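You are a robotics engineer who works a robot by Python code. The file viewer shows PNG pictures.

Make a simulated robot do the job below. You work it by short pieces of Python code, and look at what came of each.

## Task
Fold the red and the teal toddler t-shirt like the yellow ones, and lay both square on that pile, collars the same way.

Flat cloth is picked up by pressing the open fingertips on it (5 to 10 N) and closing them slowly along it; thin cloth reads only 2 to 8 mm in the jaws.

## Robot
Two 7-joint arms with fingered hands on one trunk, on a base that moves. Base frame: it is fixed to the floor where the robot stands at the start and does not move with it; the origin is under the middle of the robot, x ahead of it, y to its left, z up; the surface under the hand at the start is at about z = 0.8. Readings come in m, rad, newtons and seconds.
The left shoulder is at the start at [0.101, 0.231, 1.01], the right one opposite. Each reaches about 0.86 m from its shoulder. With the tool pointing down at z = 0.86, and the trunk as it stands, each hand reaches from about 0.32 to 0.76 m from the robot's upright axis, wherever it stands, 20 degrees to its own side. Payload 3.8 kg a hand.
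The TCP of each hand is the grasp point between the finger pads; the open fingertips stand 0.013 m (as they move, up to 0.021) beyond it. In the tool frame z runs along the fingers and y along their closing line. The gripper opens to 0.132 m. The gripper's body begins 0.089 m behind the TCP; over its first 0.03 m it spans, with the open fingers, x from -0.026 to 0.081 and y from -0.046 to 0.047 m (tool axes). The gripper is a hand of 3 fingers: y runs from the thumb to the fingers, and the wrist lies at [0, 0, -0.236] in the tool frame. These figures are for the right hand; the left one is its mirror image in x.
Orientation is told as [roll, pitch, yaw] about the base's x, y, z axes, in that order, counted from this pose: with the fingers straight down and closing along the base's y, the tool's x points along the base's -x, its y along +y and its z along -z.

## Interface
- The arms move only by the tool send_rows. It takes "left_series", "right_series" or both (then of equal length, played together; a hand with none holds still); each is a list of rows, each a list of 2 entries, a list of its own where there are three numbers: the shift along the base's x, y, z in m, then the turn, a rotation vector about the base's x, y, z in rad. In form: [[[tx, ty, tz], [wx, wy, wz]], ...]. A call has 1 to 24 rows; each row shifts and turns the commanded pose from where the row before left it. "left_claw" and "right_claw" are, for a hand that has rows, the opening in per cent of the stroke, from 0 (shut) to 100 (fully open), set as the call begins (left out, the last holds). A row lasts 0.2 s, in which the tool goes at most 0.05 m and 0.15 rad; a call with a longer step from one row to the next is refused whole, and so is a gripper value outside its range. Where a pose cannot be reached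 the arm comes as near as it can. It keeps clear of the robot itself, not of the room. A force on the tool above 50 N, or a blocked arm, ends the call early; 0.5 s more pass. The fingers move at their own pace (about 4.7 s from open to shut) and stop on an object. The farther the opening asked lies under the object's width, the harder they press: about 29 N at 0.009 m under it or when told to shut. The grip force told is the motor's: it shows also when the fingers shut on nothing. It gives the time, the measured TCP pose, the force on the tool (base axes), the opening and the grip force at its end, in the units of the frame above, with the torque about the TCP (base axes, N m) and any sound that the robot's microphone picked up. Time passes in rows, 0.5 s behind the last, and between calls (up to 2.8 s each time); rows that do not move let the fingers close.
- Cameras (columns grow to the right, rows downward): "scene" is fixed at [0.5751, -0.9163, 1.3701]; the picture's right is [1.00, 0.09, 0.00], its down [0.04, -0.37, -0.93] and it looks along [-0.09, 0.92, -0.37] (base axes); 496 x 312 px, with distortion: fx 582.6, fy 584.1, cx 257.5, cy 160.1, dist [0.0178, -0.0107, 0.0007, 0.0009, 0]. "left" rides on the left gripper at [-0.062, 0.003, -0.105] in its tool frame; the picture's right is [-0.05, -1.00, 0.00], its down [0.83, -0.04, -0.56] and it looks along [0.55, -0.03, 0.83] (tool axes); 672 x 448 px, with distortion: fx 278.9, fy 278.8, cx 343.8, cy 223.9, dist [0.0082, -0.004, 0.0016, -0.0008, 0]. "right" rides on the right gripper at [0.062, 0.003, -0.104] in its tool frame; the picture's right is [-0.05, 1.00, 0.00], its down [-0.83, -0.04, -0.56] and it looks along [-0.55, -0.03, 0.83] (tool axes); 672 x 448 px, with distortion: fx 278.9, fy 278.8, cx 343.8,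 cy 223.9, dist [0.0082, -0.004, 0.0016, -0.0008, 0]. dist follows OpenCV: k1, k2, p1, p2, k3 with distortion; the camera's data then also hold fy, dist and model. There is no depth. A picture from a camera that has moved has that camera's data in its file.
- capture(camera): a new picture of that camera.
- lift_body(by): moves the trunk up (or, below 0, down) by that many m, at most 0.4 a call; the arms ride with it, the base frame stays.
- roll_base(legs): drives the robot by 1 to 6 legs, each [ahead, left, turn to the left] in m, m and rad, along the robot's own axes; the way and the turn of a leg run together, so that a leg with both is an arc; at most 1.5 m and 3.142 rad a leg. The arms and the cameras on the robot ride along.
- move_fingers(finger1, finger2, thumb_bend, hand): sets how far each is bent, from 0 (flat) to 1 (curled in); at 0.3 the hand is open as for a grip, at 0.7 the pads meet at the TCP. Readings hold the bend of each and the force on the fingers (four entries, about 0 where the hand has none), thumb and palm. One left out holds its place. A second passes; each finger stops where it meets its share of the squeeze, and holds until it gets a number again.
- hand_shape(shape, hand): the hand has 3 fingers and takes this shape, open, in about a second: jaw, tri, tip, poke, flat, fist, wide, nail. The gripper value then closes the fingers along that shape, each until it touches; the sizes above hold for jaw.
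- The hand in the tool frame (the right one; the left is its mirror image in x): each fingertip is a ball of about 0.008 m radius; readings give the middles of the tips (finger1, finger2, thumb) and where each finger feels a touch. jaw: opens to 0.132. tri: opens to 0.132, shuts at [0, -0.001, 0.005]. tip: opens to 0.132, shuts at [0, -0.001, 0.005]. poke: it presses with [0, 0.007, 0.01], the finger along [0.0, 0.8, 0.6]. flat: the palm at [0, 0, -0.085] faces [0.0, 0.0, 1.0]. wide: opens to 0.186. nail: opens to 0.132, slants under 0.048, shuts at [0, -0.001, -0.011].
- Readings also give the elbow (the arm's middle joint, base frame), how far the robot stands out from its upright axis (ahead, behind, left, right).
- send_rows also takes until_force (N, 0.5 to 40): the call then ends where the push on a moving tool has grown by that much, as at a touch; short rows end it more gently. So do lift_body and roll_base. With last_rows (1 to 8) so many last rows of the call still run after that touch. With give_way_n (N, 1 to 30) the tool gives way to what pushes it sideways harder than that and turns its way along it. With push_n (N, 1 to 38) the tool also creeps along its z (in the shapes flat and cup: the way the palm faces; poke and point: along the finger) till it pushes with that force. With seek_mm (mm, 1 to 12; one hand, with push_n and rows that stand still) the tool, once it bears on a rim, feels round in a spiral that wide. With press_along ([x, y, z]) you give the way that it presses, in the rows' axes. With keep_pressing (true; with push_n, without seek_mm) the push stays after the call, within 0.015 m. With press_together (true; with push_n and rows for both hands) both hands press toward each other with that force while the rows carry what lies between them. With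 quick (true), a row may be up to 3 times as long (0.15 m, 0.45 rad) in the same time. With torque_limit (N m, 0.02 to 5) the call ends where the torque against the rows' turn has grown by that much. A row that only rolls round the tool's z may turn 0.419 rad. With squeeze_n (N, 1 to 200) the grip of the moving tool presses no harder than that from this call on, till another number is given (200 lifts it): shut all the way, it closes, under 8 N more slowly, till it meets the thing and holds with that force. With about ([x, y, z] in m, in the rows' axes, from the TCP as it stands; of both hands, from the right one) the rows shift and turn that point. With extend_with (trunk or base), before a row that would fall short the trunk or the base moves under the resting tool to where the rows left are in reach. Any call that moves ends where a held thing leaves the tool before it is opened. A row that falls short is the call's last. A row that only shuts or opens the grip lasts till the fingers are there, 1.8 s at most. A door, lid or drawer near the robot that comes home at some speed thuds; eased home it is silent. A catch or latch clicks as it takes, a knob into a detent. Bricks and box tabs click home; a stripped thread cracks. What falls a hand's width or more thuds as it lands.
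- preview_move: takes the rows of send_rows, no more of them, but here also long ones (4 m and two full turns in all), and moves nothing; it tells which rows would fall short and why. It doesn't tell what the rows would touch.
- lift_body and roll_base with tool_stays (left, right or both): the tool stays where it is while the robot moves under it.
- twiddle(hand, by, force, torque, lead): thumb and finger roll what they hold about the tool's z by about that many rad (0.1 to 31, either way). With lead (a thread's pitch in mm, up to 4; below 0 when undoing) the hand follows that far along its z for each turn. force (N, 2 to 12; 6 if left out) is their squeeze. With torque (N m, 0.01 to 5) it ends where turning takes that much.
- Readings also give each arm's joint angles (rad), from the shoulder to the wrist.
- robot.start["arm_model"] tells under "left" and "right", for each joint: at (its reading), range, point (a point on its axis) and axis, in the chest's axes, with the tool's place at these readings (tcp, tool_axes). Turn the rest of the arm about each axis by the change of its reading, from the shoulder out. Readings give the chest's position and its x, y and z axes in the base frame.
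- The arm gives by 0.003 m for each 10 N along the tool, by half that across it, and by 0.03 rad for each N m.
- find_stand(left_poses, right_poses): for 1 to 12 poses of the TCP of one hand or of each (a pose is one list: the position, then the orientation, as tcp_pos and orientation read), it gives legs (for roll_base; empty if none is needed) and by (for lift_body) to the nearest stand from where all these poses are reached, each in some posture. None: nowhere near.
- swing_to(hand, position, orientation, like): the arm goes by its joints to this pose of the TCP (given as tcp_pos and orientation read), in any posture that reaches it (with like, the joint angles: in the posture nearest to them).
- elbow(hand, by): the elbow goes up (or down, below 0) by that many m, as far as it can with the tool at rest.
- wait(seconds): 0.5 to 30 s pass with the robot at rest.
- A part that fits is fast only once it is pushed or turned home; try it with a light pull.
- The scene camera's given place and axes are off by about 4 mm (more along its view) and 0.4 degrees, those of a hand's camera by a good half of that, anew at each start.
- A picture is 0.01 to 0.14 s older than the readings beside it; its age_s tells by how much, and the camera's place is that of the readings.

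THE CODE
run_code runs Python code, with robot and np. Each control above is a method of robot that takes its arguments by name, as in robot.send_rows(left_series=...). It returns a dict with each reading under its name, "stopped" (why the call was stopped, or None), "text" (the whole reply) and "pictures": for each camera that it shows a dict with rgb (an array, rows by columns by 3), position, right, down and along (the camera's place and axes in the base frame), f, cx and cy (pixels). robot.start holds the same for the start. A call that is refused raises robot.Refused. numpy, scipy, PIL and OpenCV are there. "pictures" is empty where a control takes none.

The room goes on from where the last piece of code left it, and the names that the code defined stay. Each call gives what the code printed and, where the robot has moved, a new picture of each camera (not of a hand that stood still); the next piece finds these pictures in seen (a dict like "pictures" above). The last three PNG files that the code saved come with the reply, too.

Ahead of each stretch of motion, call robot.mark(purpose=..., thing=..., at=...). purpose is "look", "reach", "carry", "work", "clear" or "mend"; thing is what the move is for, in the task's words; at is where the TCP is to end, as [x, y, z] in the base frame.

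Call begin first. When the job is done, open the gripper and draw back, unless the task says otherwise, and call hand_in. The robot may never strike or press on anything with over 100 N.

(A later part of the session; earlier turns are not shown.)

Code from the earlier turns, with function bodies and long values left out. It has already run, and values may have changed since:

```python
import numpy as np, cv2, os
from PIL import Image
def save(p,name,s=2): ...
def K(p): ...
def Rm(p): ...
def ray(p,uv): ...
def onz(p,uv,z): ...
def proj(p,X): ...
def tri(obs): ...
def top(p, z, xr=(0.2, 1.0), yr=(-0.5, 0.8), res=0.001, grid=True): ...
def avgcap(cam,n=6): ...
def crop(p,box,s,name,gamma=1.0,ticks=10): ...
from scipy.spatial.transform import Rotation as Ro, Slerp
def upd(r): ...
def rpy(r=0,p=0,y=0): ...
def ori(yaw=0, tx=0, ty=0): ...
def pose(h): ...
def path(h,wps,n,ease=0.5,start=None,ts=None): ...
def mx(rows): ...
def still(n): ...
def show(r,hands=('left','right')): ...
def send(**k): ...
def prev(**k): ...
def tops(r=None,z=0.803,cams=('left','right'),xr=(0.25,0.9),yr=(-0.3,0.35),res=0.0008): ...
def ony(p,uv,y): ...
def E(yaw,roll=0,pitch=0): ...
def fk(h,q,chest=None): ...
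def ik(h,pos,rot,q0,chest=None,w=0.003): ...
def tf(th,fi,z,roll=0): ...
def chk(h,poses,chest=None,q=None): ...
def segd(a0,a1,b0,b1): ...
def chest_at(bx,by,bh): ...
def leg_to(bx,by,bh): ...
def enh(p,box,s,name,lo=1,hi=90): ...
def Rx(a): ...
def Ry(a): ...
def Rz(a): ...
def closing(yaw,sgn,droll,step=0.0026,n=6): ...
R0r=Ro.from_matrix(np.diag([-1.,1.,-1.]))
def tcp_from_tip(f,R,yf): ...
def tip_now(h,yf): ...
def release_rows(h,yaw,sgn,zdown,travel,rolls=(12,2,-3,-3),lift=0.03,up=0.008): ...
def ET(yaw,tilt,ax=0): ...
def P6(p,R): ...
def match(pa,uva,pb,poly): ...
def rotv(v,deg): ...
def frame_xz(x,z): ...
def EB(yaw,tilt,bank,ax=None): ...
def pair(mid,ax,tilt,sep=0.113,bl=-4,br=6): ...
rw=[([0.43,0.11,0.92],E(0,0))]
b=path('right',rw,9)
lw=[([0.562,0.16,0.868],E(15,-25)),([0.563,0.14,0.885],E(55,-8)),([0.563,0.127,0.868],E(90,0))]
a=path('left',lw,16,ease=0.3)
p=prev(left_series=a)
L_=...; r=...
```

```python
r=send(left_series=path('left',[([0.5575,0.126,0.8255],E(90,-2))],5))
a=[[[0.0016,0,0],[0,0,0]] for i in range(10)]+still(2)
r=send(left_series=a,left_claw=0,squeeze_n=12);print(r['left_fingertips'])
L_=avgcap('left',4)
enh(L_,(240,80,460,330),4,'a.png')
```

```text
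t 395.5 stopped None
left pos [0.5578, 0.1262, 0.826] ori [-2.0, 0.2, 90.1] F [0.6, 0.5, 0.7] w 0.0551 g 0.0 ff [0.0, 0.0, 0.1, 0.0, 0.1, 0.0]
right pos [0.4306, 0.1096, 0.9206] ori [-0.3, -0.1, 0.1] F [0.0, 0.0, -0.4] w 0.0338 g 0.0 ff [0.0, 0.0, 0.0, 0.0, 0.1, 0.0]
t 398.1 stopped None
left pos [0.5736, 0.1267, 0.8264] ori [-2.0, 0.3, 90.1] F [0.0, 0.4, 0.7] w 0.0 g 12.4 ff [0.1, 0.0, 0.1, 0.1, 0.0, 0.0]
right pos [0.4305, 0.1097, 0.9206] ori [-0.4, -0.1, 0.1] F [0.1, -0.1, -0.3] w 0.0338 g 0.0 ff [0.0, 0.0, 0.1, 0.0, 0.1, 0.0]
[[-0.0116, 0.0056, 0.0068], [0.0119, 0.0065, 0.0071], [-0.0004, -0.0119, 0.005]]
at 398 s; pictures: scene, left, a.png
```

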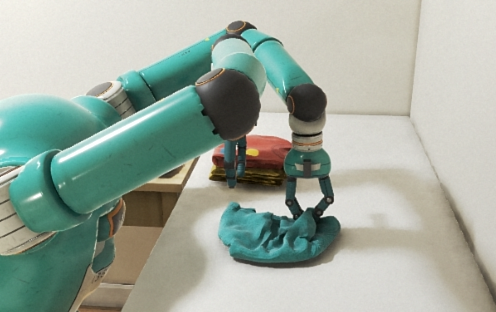

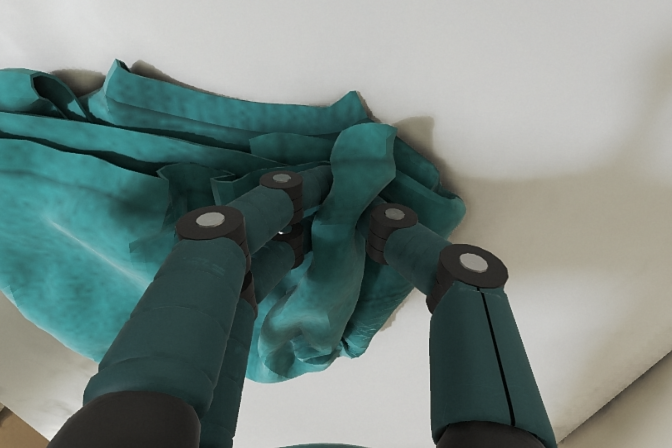

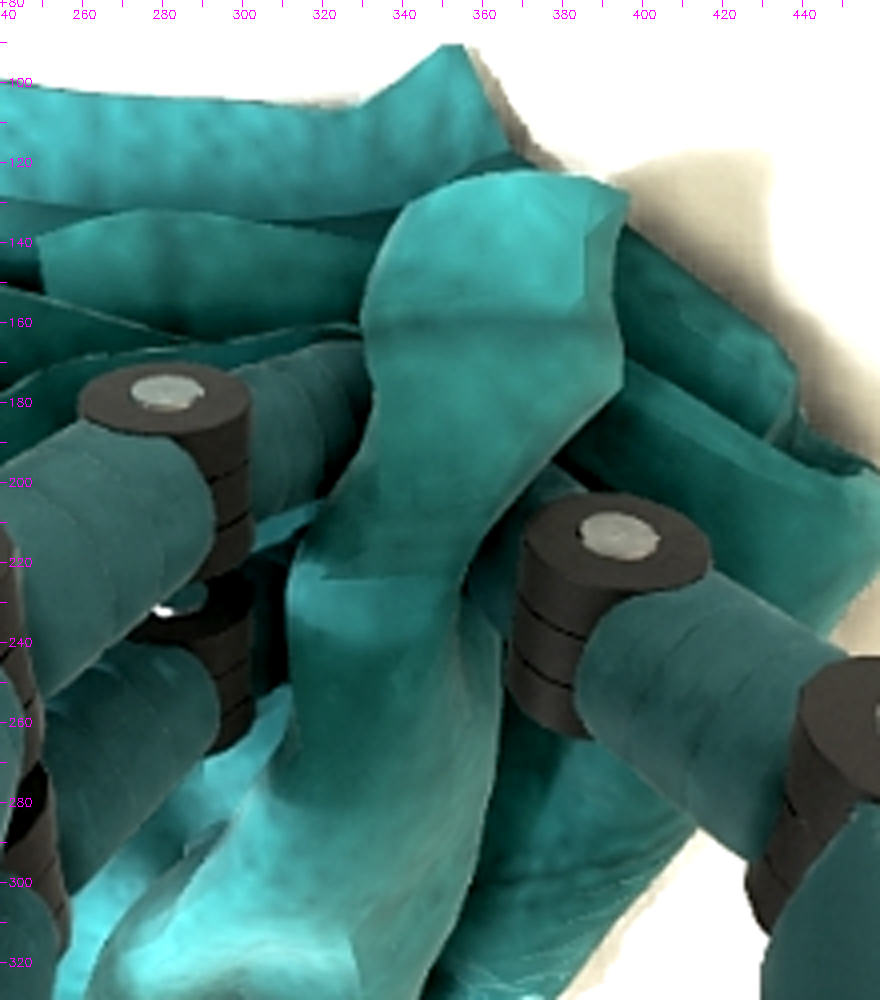

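```python
lw=[([0.578,0.11,0.875],E(90,0)),([0.582,0.055,0.928],E(90,0,-12))]
rw=[([0.415,0.07,0.965],E(0,0))]
chk('left',lw);print((E(90,0,-12)*R0r).as_matrix()[:,2])
a=path('left',lw,10);b=path('right',rw,10)
print(mx(a));p=prev(left_series=a,right_series=b)
if 'every row' in p['text']:
    robot.mark(purpose='mend',thing='teal t-shirt, open the half fold',at=[0.582,0.055,0.928])
    r=send(left_series=a,right_series=b);print(r['left_fingertips'])
    L_=avgcap('left',5);R_=avgcap('right',5);ps2=avgcap('scene',5)
    crop(ps2,(205,140,355,275),6,'c.png',0.8)
```

```text
left [0.578 0.11  0.875] q [ 2.55  1.   -1.72  1.69 -1.13  1.43  1.09] err 0.0000 sw 0.457 elbow [0.42 0.36 1.14]
left [0.582 0.055 0.928] q [ 2.67  0.7  -1.73  1.4  -1.08  1.67  1.12] err 0.0000 sw 0.512 elbow [0.43 0.26 1.17]
[ 2.77555756e-17  2.07911691e-01 -9.78147601e-01]
(np.float64(0.0158), np.float64(0.045))
every row is in reach
left fingertips at the last pose, as now bent (base frame): [[0.576, 0.068, 0.923], [0.576, 0.044, 0.918], [0.594, 0.055, 0.923]]
right fingertips at the last pose, as now bent (base frame): [[0.403, 0.095, 0.96], [0.427, 0.095, 0.96], [0.414, 0.045, 0.961]]
t 400.6 stopped None
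left pos [0.5819, 0.0551, 0.9281] ori [0.1, -12.1, 89.6] F [0.1, 0.5, 0.3] w 0.0 g 12.8 ff [0.0, 0.0, 0.0, 0.0, 0.0, 0.1]
right pos [0.4148, 0.0694, 0.9652] ori [0.1, 0.4, 0.1] F [-0.1, 0.1, -0.6] w 0.0338 g 0.0 ff [0.1, 0.0, 0.0, 0.1, 0.1, 0.0]
[[-0.0116, 0.0056, 0.0068], [0.0119, 0.0065, 0.0071], [-0.0004, -0.0119, 0.005]]
at 401 s; pictures: scene, right, left, c.png
```

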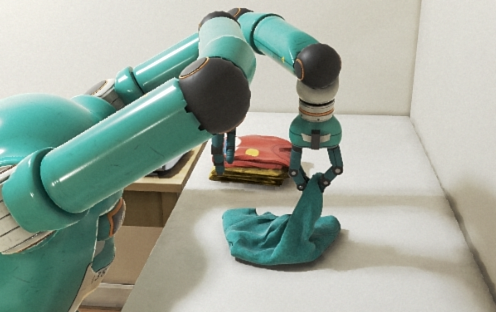

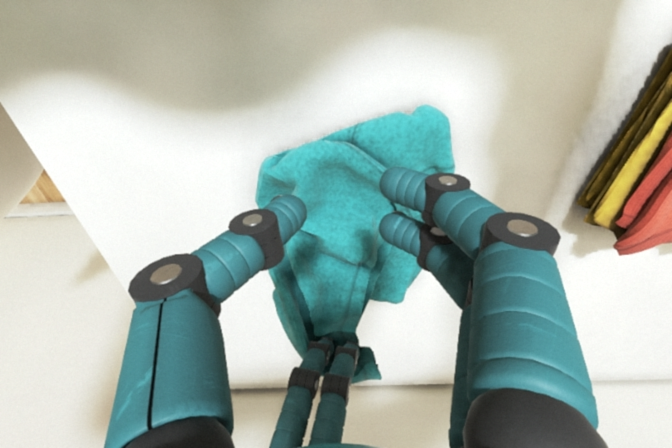

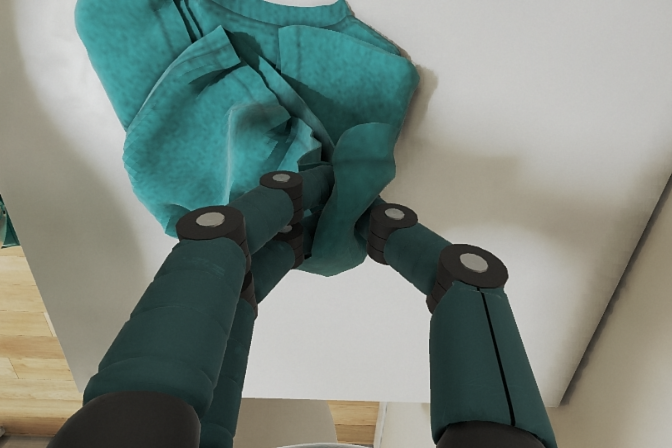

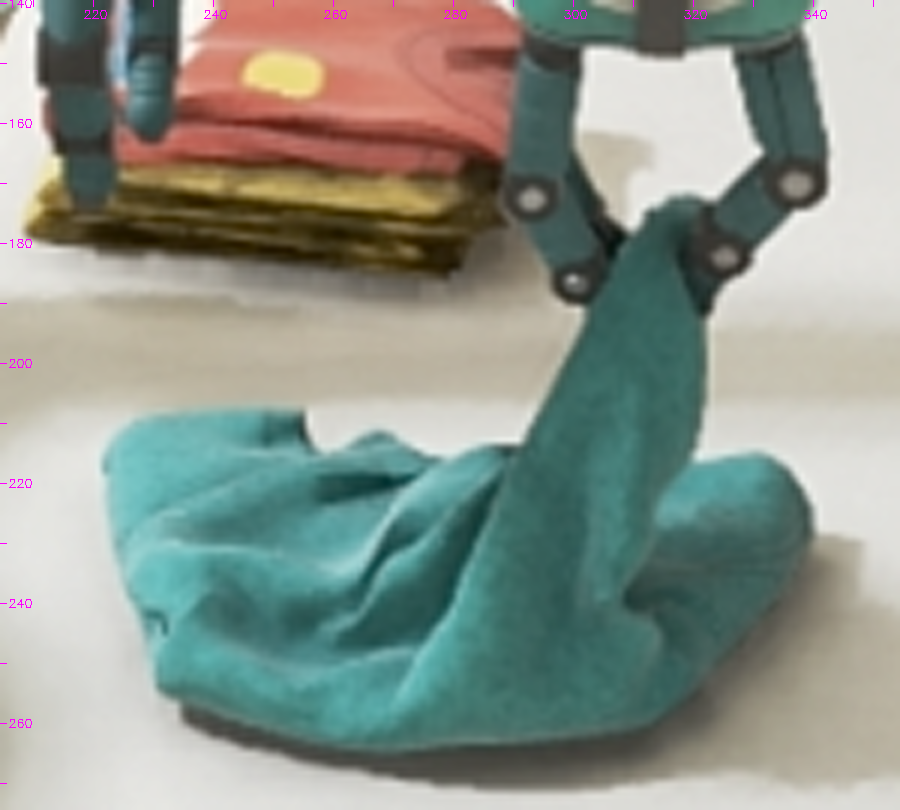

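```python
L_=avgcap('left',8);R_=avgcap('right',8)
enh(L_,(70,0,350,250),4,'a.png');enh(R_,(250,95,460,360),4,'b.png')
Image.fromarray(top(L_,0.835,(0.38,0.66),(-0.04,0.2),0.0003)).save('c.png')
```

```text
at 401 s; pictures: a.png, b.png, c.png
```

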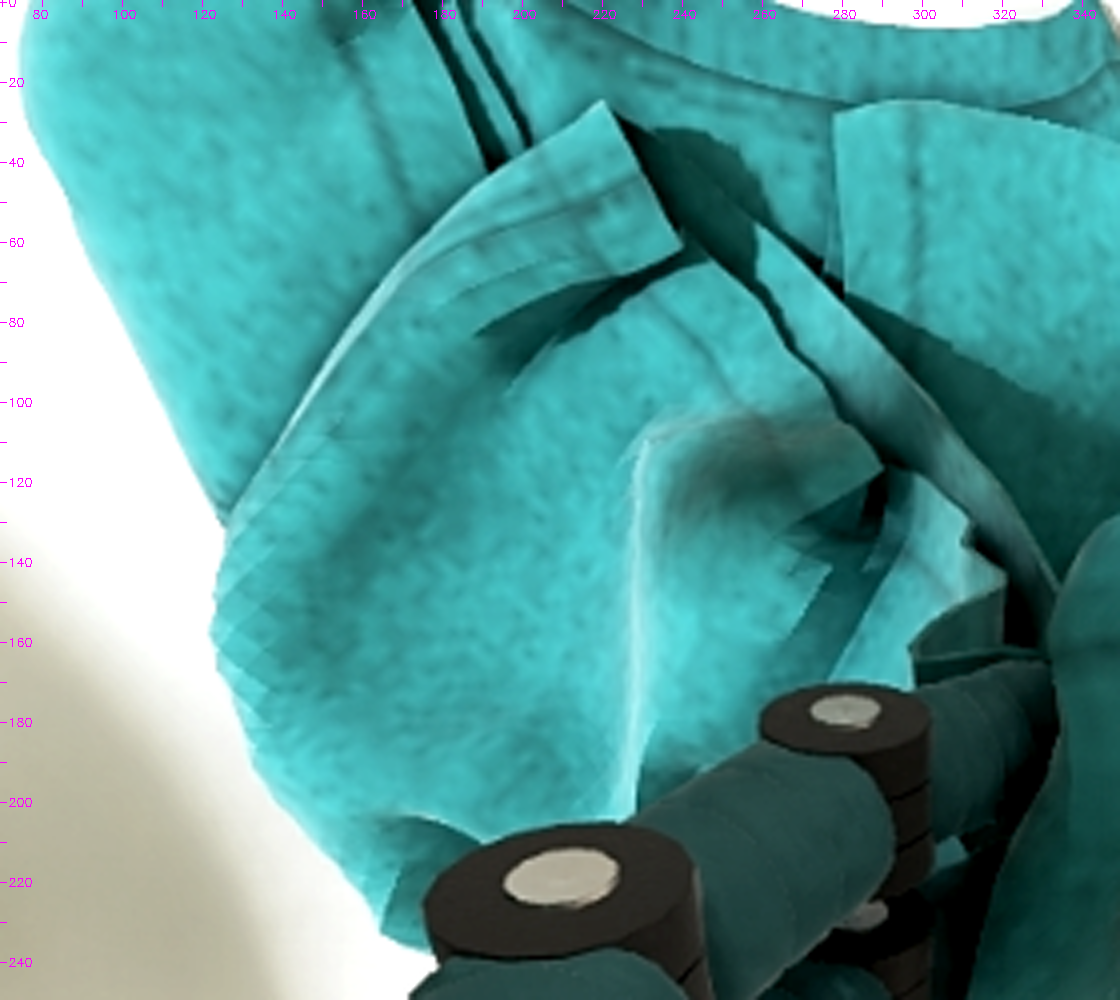

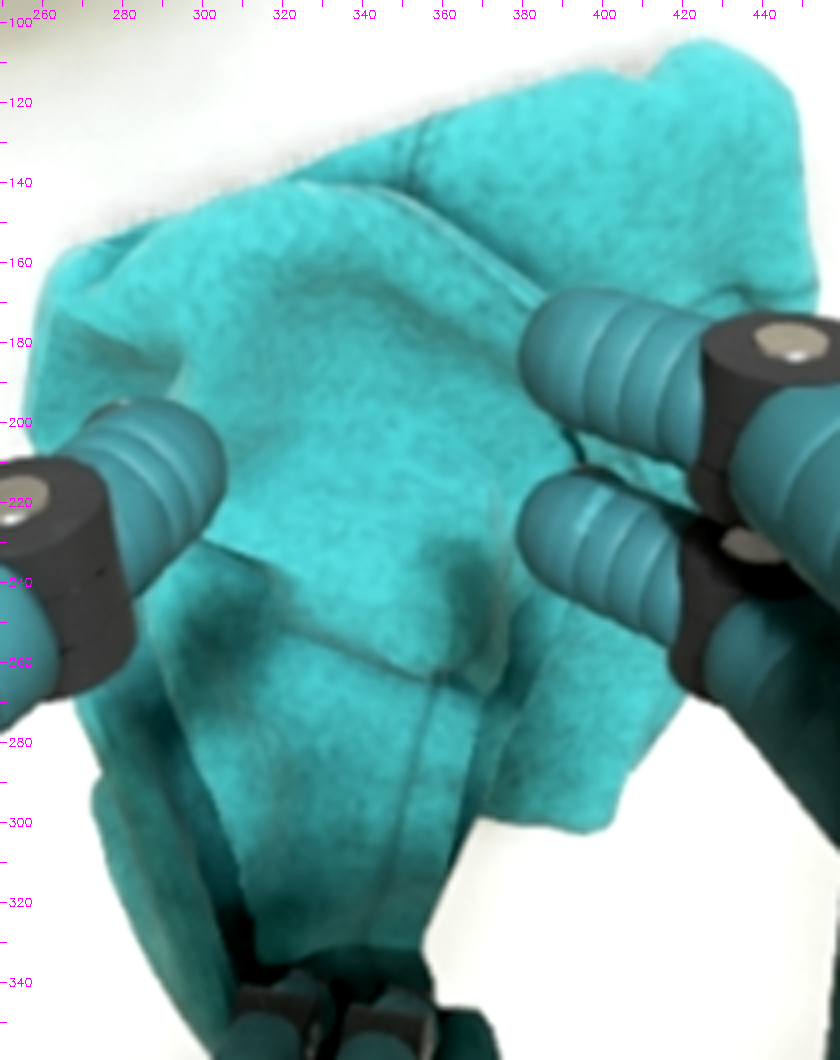

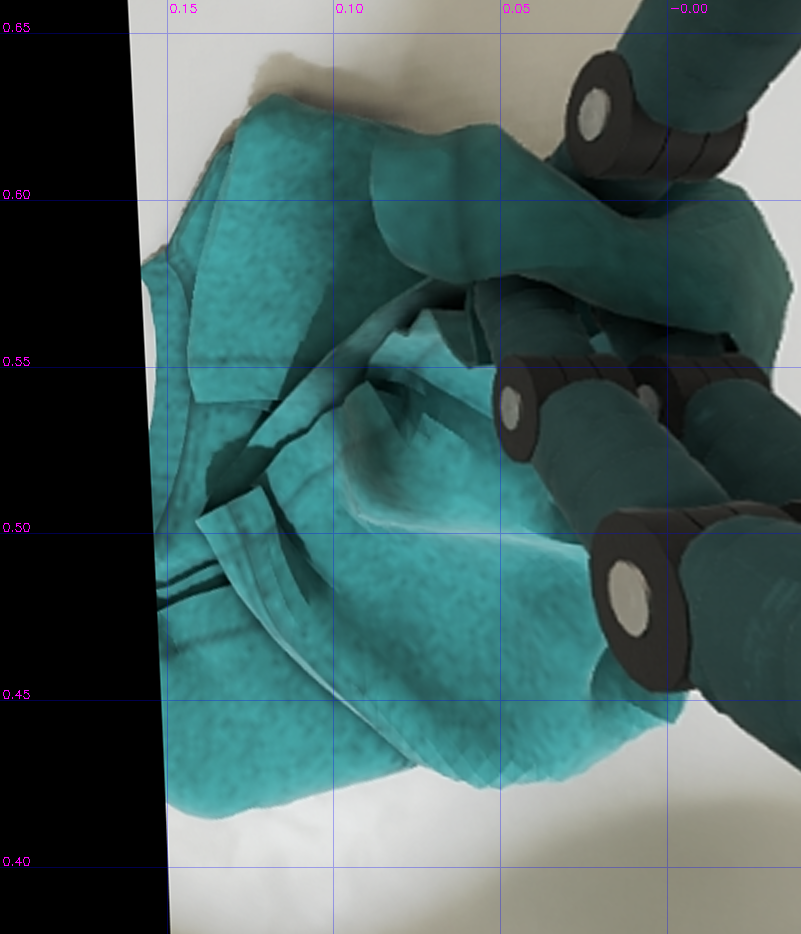

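```python
print('corner',tri([(L_,(220,25)),(ps2,(268,211))]))
s,X,q=match(L_,(170,68),ps2,[(228,226),(238,218),(250,215),(262,213)]);print(s,X.round(3),q)
s,X,q=match(L_,(170,68),R_,[(325,140),(350,144),(370,158),(385,171)]);print(s,X.round(3),q)
s,X,q=match(L_,(150,95),R_,[(325,140),(350,144),(370,158),(385,171)]);print(s,X.round(3),q)
print('sleeve seam',tri([(L_,(122,122)),(R_,(356,124))]))
Rg=Ro.from_euler('y',-7,degrees=True)*E(38,0)
rw=[([0.474,0.112,0.875],Rg)]
chk('right',rw+[([0.474,0.112,0.826],Rg)])
b=path('right',rw,8)
print(mx(b));p=prev(right_series=b)
if 'every row' in p['text']:
    robot.mark(purpose='mend',thing='teal t-shirt, near side of the hem half',at=[0.474,0.112,0.826])
    r=send(right_series=b,right_claw=30)
    R_=avgcap('right',6)
    Image.fromarray(top(R_,0.835,(0.38,0.62),(-0.0,0.22),0.0003)).save('c.png')
```

```text
corner (array([0.49889873, 0.14297157, 0.83041945]), [array([-5. , -1.4]), array([1.3, 0.6])])
0.30000000000000004 [0.47  0.116 0.837] [253.69230769 214.38461538]
15.6 [0.46  0.113 0.819] [385. 171.]
0.1 [0.449 0.099 0.829] [377.69230769 164.66666667]
sleeve seam (array([0.41545949, 0.08059395, 0.81555808]), [array([-0.2, -0.7]), array([-0.6,  0.1])])
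right [0.474 0.112 0.875] q [ 2.5   0.55 -1.42  1.74  1.82 -1.51 -0.47] err 0.0000 sw 0.446 elbow [ 0.47 -0.19  1.12]
right [0.474 0.112 0.826] q [ 2.43  0.53 -1.48  1.78  1.73 -1.44 -0.43] err 0.0000 sw 0.438 elbow [ 0.48 -0.18  1.1 ]
(np.float64(0.0183), np.float64(0.107))
every row is in reach
right fingertips at the last pose, as now bent (base frame): [[0.45, 0.125, 0.866], [0.469, 0.139, 0.869], [0.489, 0.093, 0.872]]
t 402.8 stopped None
left pos [0.5818, 0.055, 0.9278] ori [0.1, -12.1, 89.6] F [0.4, 0.3, 0.3] w 0.0 g 12.2 ff [0.1, 0.1, 0.1, 0.1, 0.0, 0.1]
right pos [0.4739, 0.1123, 0.8745] ori [-4.4, -5.8, 38.2] F [0.0, -0.9, -0.2] w 0.0396 g 0.0 ff [0.0, 0.0, 0.1, 0.1, 0.0, 0.0]
at 403 s; pictures: scene, right, c.png
```

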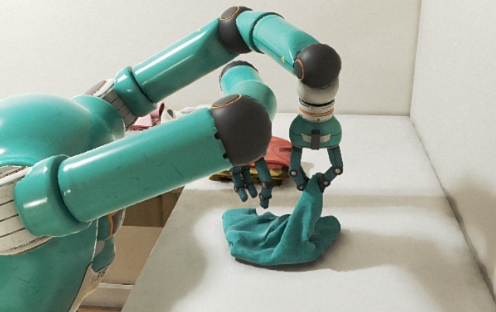

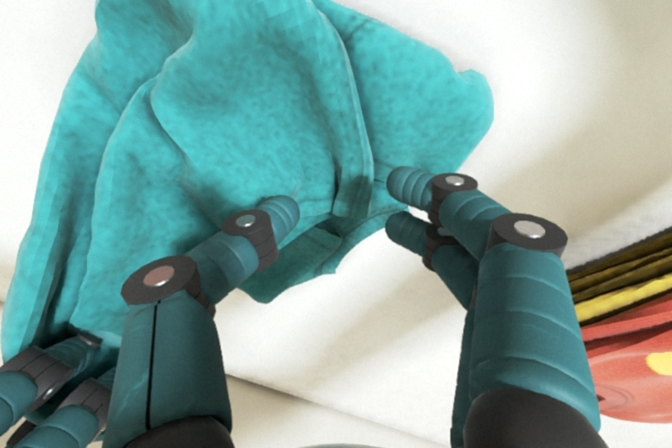

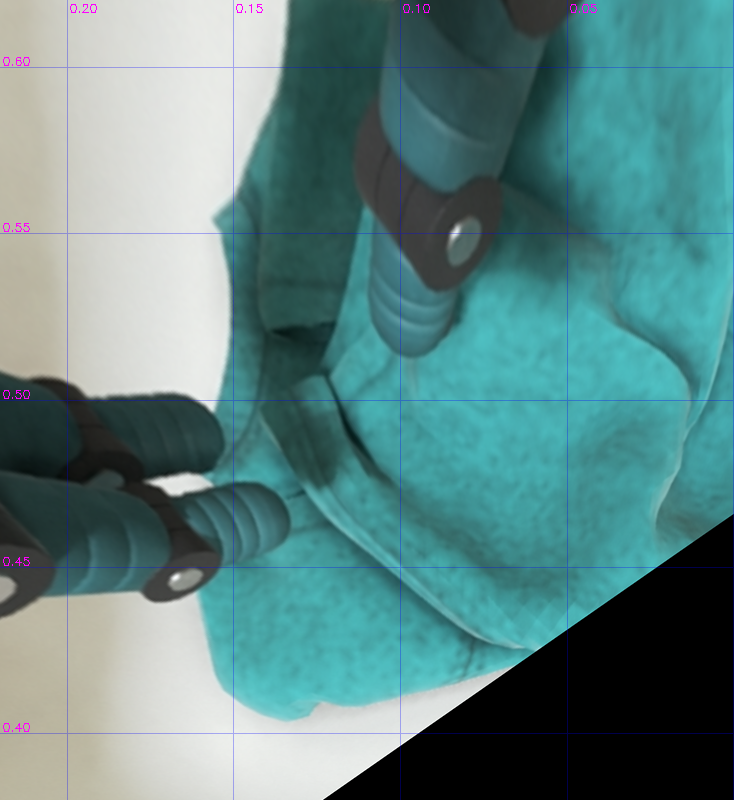

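```python
r=send(right_series=path('right',[([0.482,0.1125,0.8265],E(38,0,-4))],6))
d=np.array([-np.sin(np.radians(38)),np.cos(np.radians(38)),0])
b=[[(0.0016*d).tolist(),[0,0,0]] for i in range(7)]+still(3)
r=send(right_series=b,right_claw=0,squeeze_n=12);print(r['right_fingertips'])
R_=avgcap('right',4)
enh(R_,(240,80,460,330),4,'a.png')
```

```text
t 404.3 stopped None
left pos [0.5819, 0.0549, 0.928] ori [0.1, -12.1, 89.6] F [0.1, 0.1, 0.4] w 0.0 g 11.5 ff [0.0, 0.0, 0.1, 0.0, 0.0, 0.1]
right pos [0.4823, 0.1118, 0.8263] ori [0.1, -3.9, 37.7] F [0.2, -0.3, -0.3] w 0.0396 g 0.0 ff [0.0, 0.0, 0.0, 0.0, 0.0, 0.0]
t 406.8 stopped None
left pos [0.5819, 0.055, 0.9277] ori [0.1, -12.1, 89.6] F [0.0, 0.3, 0.3] w 0.0 g 11.9 ff [0.0, 0.1, 0.0, 0.0, 0.0, 0.0]
right pos [0.4748, 0.121, 0.8264] ori [0.1, -4.0, 37.8] F [0.4, -0.2, 0.0] w 0.0 g 12.1 ff [0.0, 0.0, 0.0, 0.0, 0.0, 0.0]
[[0.0122, 0.0058, 0.0066], [-0.0126, 0.0057, 0.0059], [0.0001, -0.0073, 0.0045]]
at 407 s; pictures: scene, right, a.png
```

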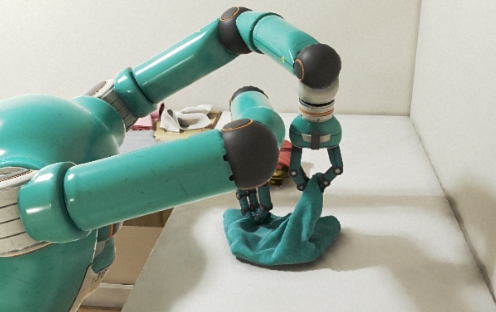

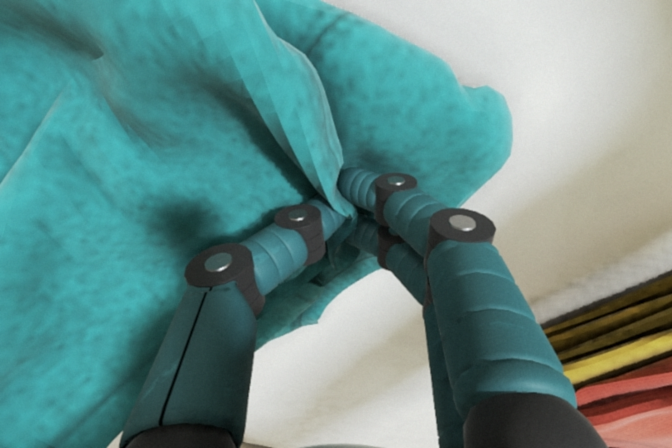

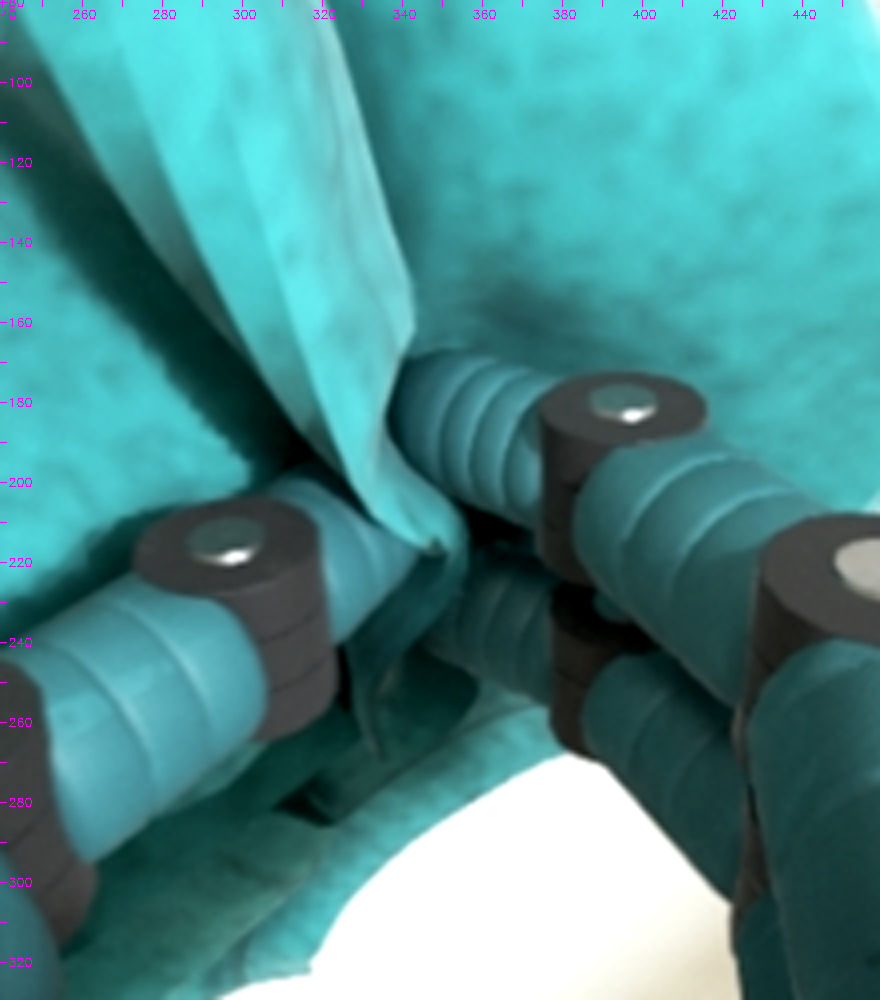

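```python
def EY(yaw,lead,bank=0): return Ro.from_euler('y',bank,degrees=True)*Ro.from_euler('x',lead,degrees=True)*Ro.from_euler('z',yaw,degrees=True)
lw=[([0.583,0.045,0.932],EY(100,10)),([0.583,-0.015,0.94],EY(120,8))]
rw=[([0.448,0.085,0.895],EY(34,6,-4)),([0.43,0.003,0.94],EY(28,14,-2))]
A=chk('left',lw+[([0.572,-0.115,0.90],EY(135,3)),([0.562,-0.172,0.84],EY(140,-4))]);B=chk('right',rw+[([0.418,-0.095,0.90],EY(22,20)),([0.41,-0.152,0.84],EY(20,22))])
ts=[0.5,1]
a=path('left',lw,11,ts=ts);b=path('right',rw,11,ts=ts)
print(mx(a),mx(b));p=prev(left_series=a,right_series=b)
if 'every row' in p['text']:
    robot.mark(purpose='mend',thing='teal t-shirt, open the half fold',at=[0.562,-0.172,0.84])
    r=send(left_series=a,right_series=b);print(r['left_fingertips'],r['right_fingertips'])
    ps2=avgcap('scene',5)
    crop(ps2,(205,150,355,285),6,'c.png',0.8)
```

```text
left [0.583 0.045 0.932] q [ 2.69  0.69 -1.74  1.39 -1.05  1.64  1.28] err 0.0000 sw 0.515 elbow [0.43 0.26 1.17]
left [ 0.583 -0.015  0.94 ] q [ 2.72  0.53 -1.76  1.21 -0.98  1.63  1.62] err 0.0000 sw 0.543 elbow [0.43 0.21 1.18]
left [ 0.572 -0.115  0.9  ] q [ 2.68  0.29 -1.76  1.01 -0.93  1.52  1.92] err 0.0000 sw 0.571 elbow [0.42 0.13 1.15]
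left [ 0.562 -0.172  0.84 ] q [ 2.6   0.2  -1.76  1.01 -0.94  1.32  2.06] err 0.0000 sw 0.571 elbow [0.43 0.11 1.11]
right [0.448 0.085 0.895] q [ 2.46  0.7  -1.32  1.92  1.86 -1.48 -0.35] err 0.0000 sw 0.406 elbow [ 0.48 -0.24  1.12]
right [0.43  0.003 0.94 ] q [ 2.43  1.06 -1.18  2.16  2.01 -1.43 -0.31] err 0.0000 sw 0.344 elbow [ 0.45 -0.35  1.13]
right [ 0.418 -0.095  0.9  ] q [ 2.25  1.51 -1.17  2.42  2.06 -1.27 -0.46] err 0.0000 sw 0.276 elbow [ 0.37 -0.47  1.09]
right [ 0.41  -0.152  0.84 ] q [ 1.39  1.65 -0.46  2.5   1.95 -1.3  -0.59] err 0.0011 sw 0.252 elbow [ 0.32 -0.52  1.02]
(np.float64(0.0136), np.float64(0.08)) (np.float64(0.0201), np.float64(0.041))
every row is in reach
left fingertips at the last pose, as now bent (base frame): [[0.572, -0.007, 0.934], [0.584, -0.028, 0.931], [0.593, -0.009, 0.936]]
right fingertips at the last pose, as now bent (base frame): [[0.417, 0.005, 0.933], [0.438, 0.016, 0.937], [0.433, -0.001, 0.934]]
t 411.3 stopped None
left pos [0.5828, -0.0156, 0.9403] ori [-4.2, -6.9, 120.4] F [0.6, 0.4, 0.3] w 0.0 g 12.3 ff [0.1, 0.1, 0.1, 0.1, 0.0, 0.0]
right pos [0.43, 0.0037, 0.9395] ori [11.6, -8.0, 27.6] F [0.2, 0.4, -0.6] w 0.0 g 11.8 ff [0.1, 0.0, 0.0, 0.0, 0.0, 0.1]
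[[-0.0116, 0.0056, 0.0068], [0.0119, 0.0065, 0.0071], [-0.0004, -0.0119, 0.005]] [[0.0122, 0.0058, 0.0066], [-0.0126, 0.0057, 0.0059], [0.0003, -0.0058, 0.0056]]
at 412 s; pictures: scene, right, left, c.png
```

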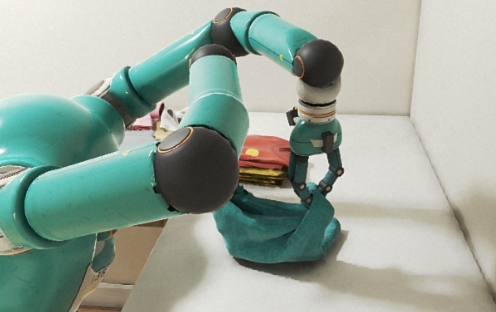

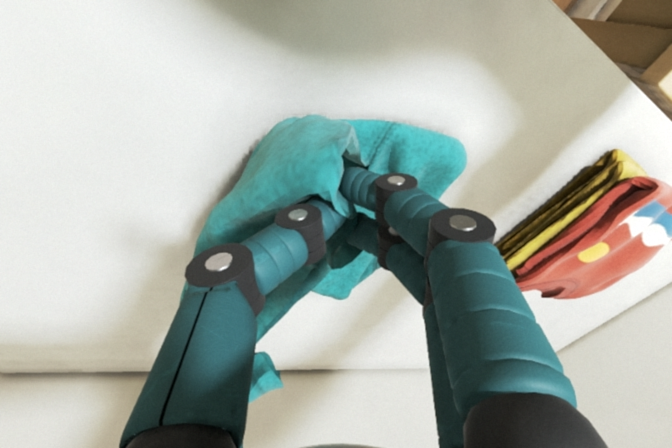

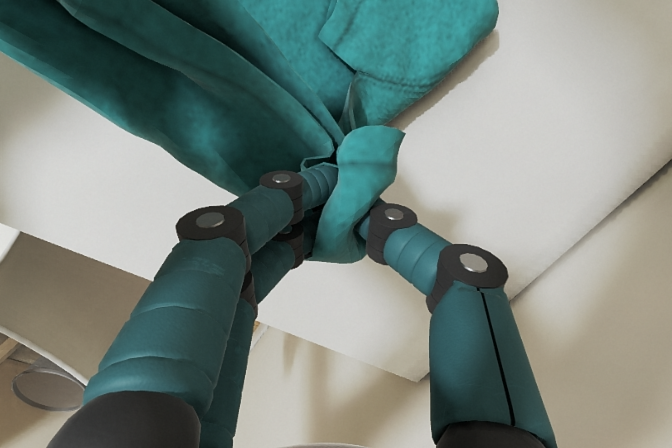

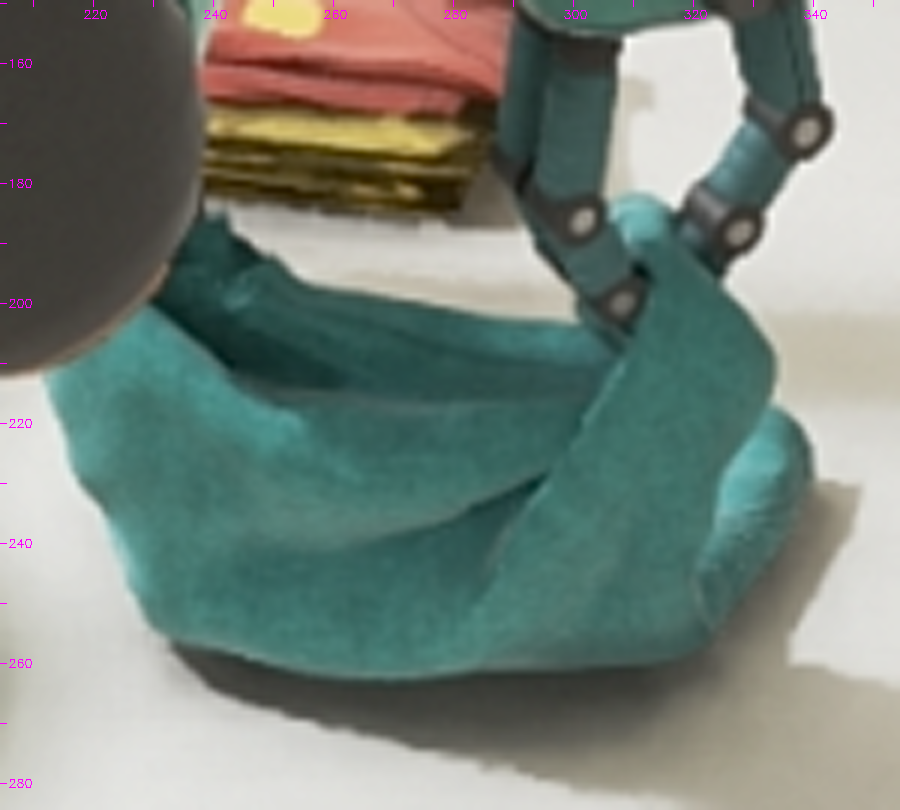

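```python
lw=[([0.588,-0.11,0.905],EY(132,2)),([0.586,-0.172,0.838],EY(138,-5))]
rw=[([0.419,-0.093,0.905],EY(24,16,3)),([0.414,-0.157,0.838],EY(22,14,9))]
A=chk('left',lw);B=chk('right',rw);print([np.linalg.norm(x[5]-y[5]).round(3) for x,y in zip(A,B)])
ts=[0.5,1]
a=path('left',lw,12,ts=ts);b=path('right',rw,12,ts=ts)
print(mx(a),mx(b));p=prev(left_series=a,right_series=b)
if 'every row' in p['text']:
    r=send(left_series=a,right_series=b);print(r['left_fingertips'],r['right_fingertips'])
    ps2=avgcap('scene',5)
    crop(ps2,(190,180,360,312),6,'c.png',0.8)
    tops(z=0.815)
```

```text
left [ 0.588 -0.11   0.905] q [ 2.65  0.29 -1.74  0.95 -0.95  1.54  1.82] err 0.0000 sw 0.578 elbow [0.43 0.13 1.14]
left [ 0.586 -0.172  0.838] q [ 2.55  0.16 -1.75  0.88 -0.96  1.35  1.94] err 0.0000 sw 0.586 elbow [0.43 0.1  1.1 ]
right [ 0.419 -0.093  0.905] q [ 2.26  1.43 -1.16  2.35  2.09 -1.37 -0.47] err 0.0000 sw 0.295 elbow [ 0.39 -0.45  1.1 ]
right [ 0.414 -0.157  0.838] q [ 2.08  1.62 -1.26  2.39  2.05 -1.32 -0.66] err 0.0000 sw 0.282 elbow [ 0.35 -0.49  1.07]
[np.float64(0.162), np.float64(0.15)]
(np.float64(0.0198), np.float64(0.049)) (np.float64(0.0203), np.float64(0.027))
every row is in reach
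left fingertips at the last pose, as now bent (base frame): [[0.573, -0.169, 0.83], [0.591, -0.185, 0.832], [0.594, -0.164, 0.832]]
right fingertips at the last pose, as now bent (base frame): [[0.4, -0.154, 0.834], [0.422, -0.146, 0.834], [0.415, -0.161, 0.832]]
t 414.7 stopped None
left pos [0.5865, -0.1719, 0.8372] ori [4.0, 3.5, 138.2] F [-0.6, 1.0, 0.4] w 0.0 g 11.9 ff [0.1, 0.0, 0.1, 0.0, 0.0, 0.1]
right pos [0.4144, -0.1576, 0.8391] ori [16.0, 3.2, 21.4] F [0.7, 1.3, -0.8] w 0.0 g 12.1 ff [0.0, 0.0, 0.1, 0.0, 0.0, 0.1]
[[-0.0116, 0.0056, 0.0068], [0.0119, 0.0065, 0.0071], [-0.0002, -0.0109, 0.0047]] [[0.0122, 0.0058, 0.0066], [-0.0126, 0.0057, 0.0059], [0.0003, -0.0058, 0.0056]]
at 415 s; pictures: scene, right, left, c.png, top_left.png, top_right.png
```

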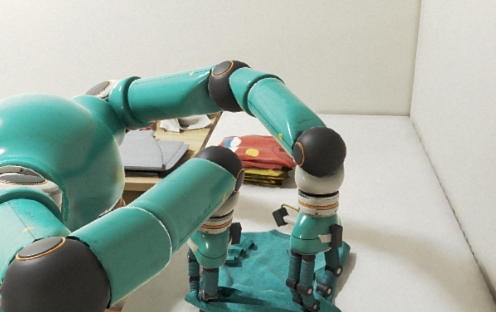

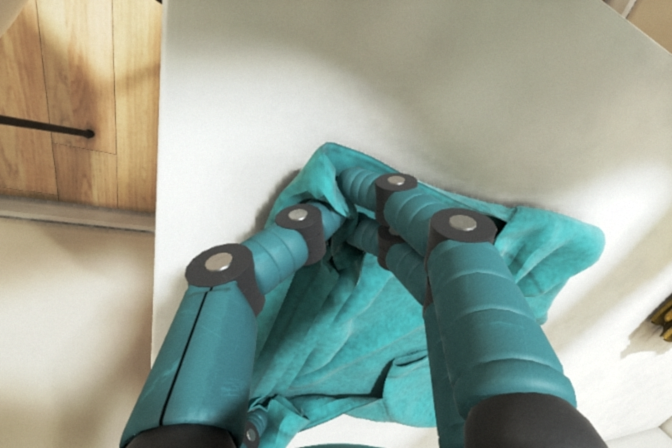

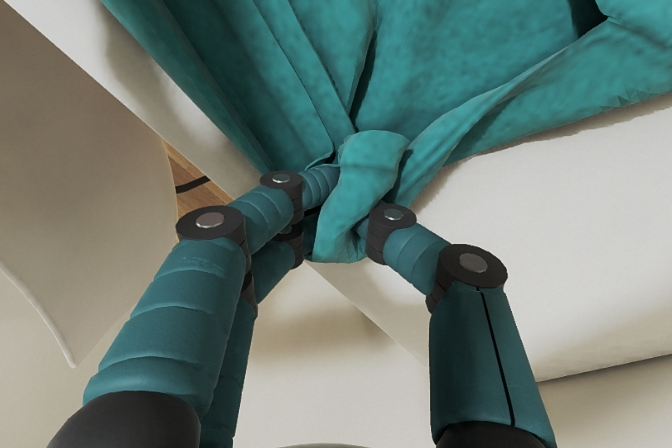

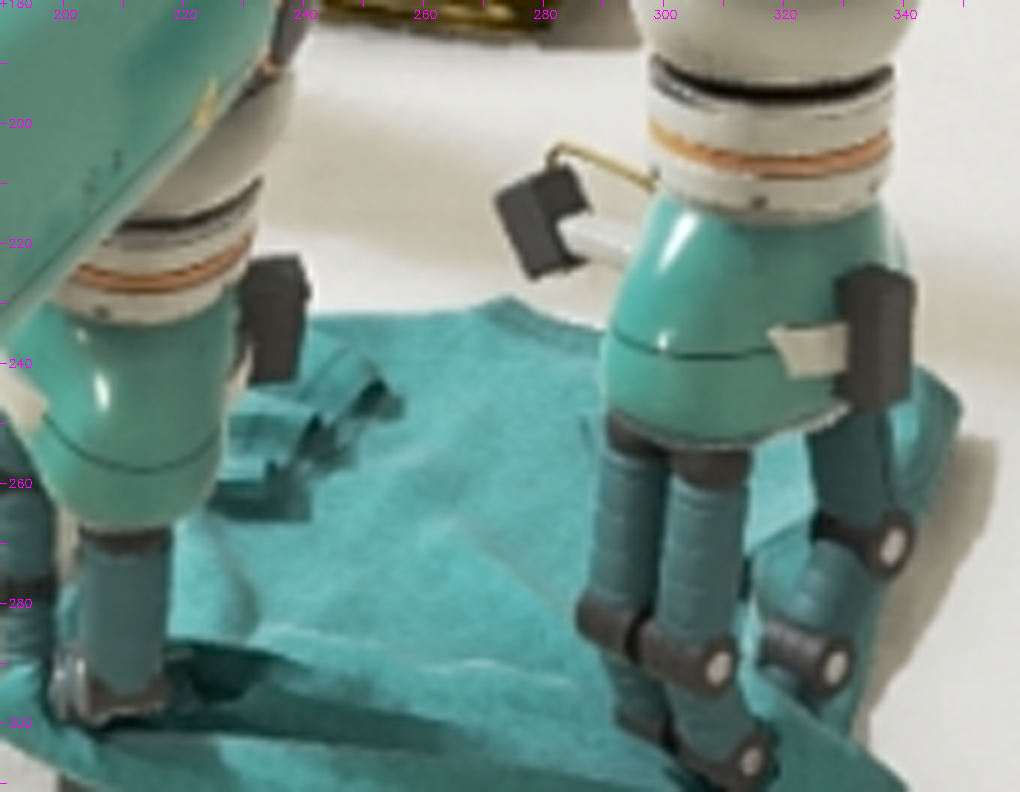

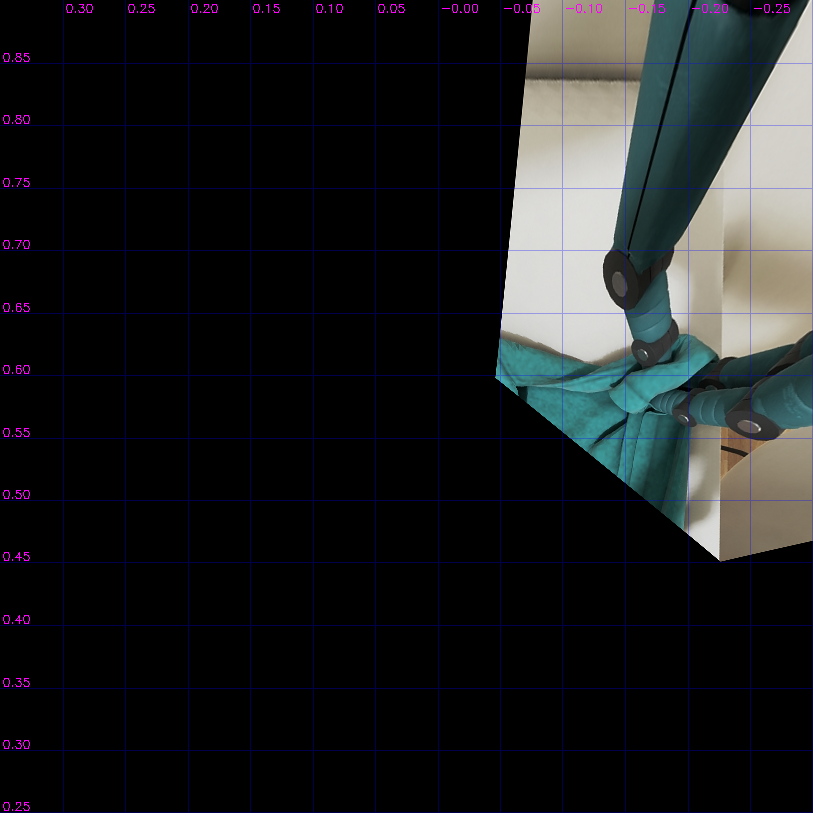

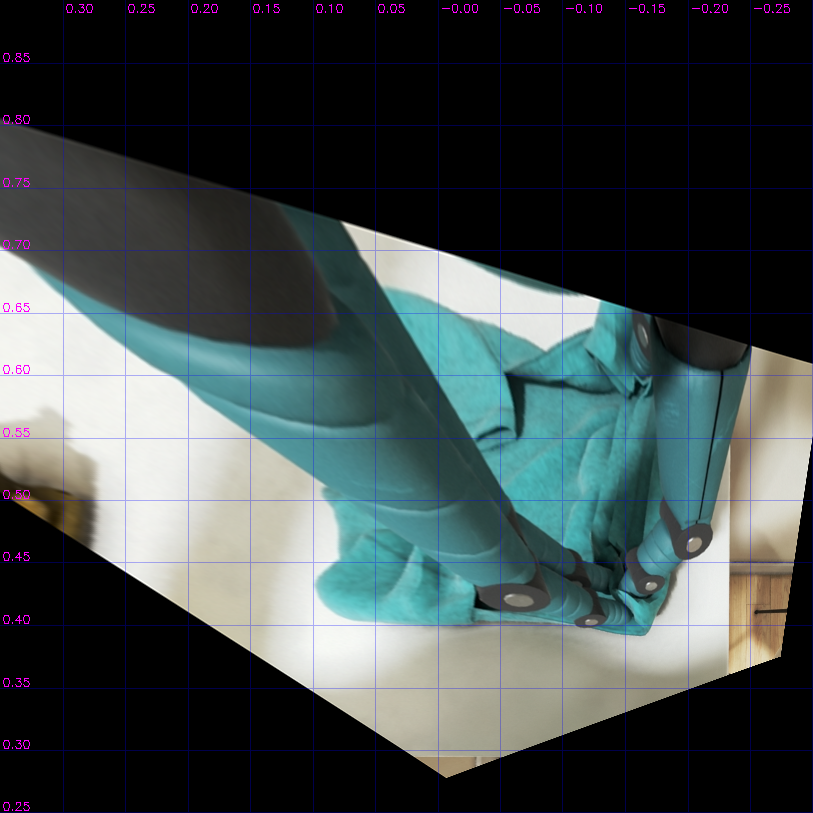

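```python
lw=[([0.588,-0.19,0.872],EY(138,-4)),([0.589,-0.205,0.885],EY(138,-4))]
rw=[([0.415,-0.175,0.874],EY(22,16,9)),([0.416,-0.19,0.887],EY(22,18,9))]
A=chk('left',lw);B=chk('right',rw)
a=path('left',lw,6);b=path('right',rw,6)
print(mx(a),mx(b));p=prev(left_series=a,right_series=b)
if 'every row' in p['text']:
    robot.mark(purpose='mend',thing='teal t-shirt, unroll the hem',at=[0.589,-0.205,0.885])
    r=send(left_series=a,right_series=b);print(r['left_fingertips'],r['right_fingertips'],r['right_elbow'])
    ps2=avgcap('scene',5)
    crop(ps2,(170,180,370,312),5,'c.png',0.8)
```

```text
left [ 0.588 -0.19   0.872] q [ 2.58  0.05 -1.71  0.64 -0.95  1.49  1.87] err 0.0001 sw 0.607 elbow [0.41 0.07 1.1 ]
left [ 0.589 -0.205  0.885] q [ 2.59 -0.08 -1.7   0.38 -0.94  1.59  1.78] err 0.0002 sw 0.620 elbow [0.39 0.04 1.08]
right [ 0.415 -0.175  0.874] q [ 2.06  1.71 -1.14  2.36  2.18 -1.4  -0.74] err 0.0000 sw 0.293 elbow [ 0.32 -0.51  1.08]
right [ 0.416 -0.19   0.887] q [ 2.06  1.78 -1.13  2.33  2.24 -1.41 -0.83] err 0.0000 sw 0.299 elbow [ 0.3  -0.52  1.08]
(np.float64(0.0123), np.float64(0.007)) (np.float64(0.0122), np.float64(0.018))
every row is in reach
left fingertips at the last pose, as now bent (base frame): [[0.576, -0.202, 0.878], [0.594, -0.218, 0.879], [0.596, -0.197, 0.88]]
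right fingertips at the last pose, as now bent (base frame): [[0.401, -0.186, 0.882], [0.424, -0.178, 0.883], [0.417, -0.193, 0.88]]
t 416.6 stopped None
left pos [0.5886, -0.2049, 0.8858] ori [3.0, 2.6, 138.0] F [-0.8, 0.8, 0.2] w 0.0 g 11.8 ff [0.1, 0.1, 0.0, 0.0, 0.1, 0.0]
right pos [0.4162, -0.1902, 0.887] ori [20.2, 1.7, 20.8] F [0.4, 1.5, -1.1] w 0.0 g 11.7 ff [0.0, 0.0, 0.0, 0.0, 0.1, 0.0]
[[-0.0116, 0.0056, 0.0068], [0.0119, 0.0065, 0.0071], [-0.0002, -0.0109, 0.0047]] [[0.0122, 0.0058, 0.0066], [-0.0126, 0.0057, 0.0059], [0.0003, -0.0058, 0.0056]] [0.295, -0.5182, 1.0821]
at 417 s; pictures: scene, right, left, c.png
```

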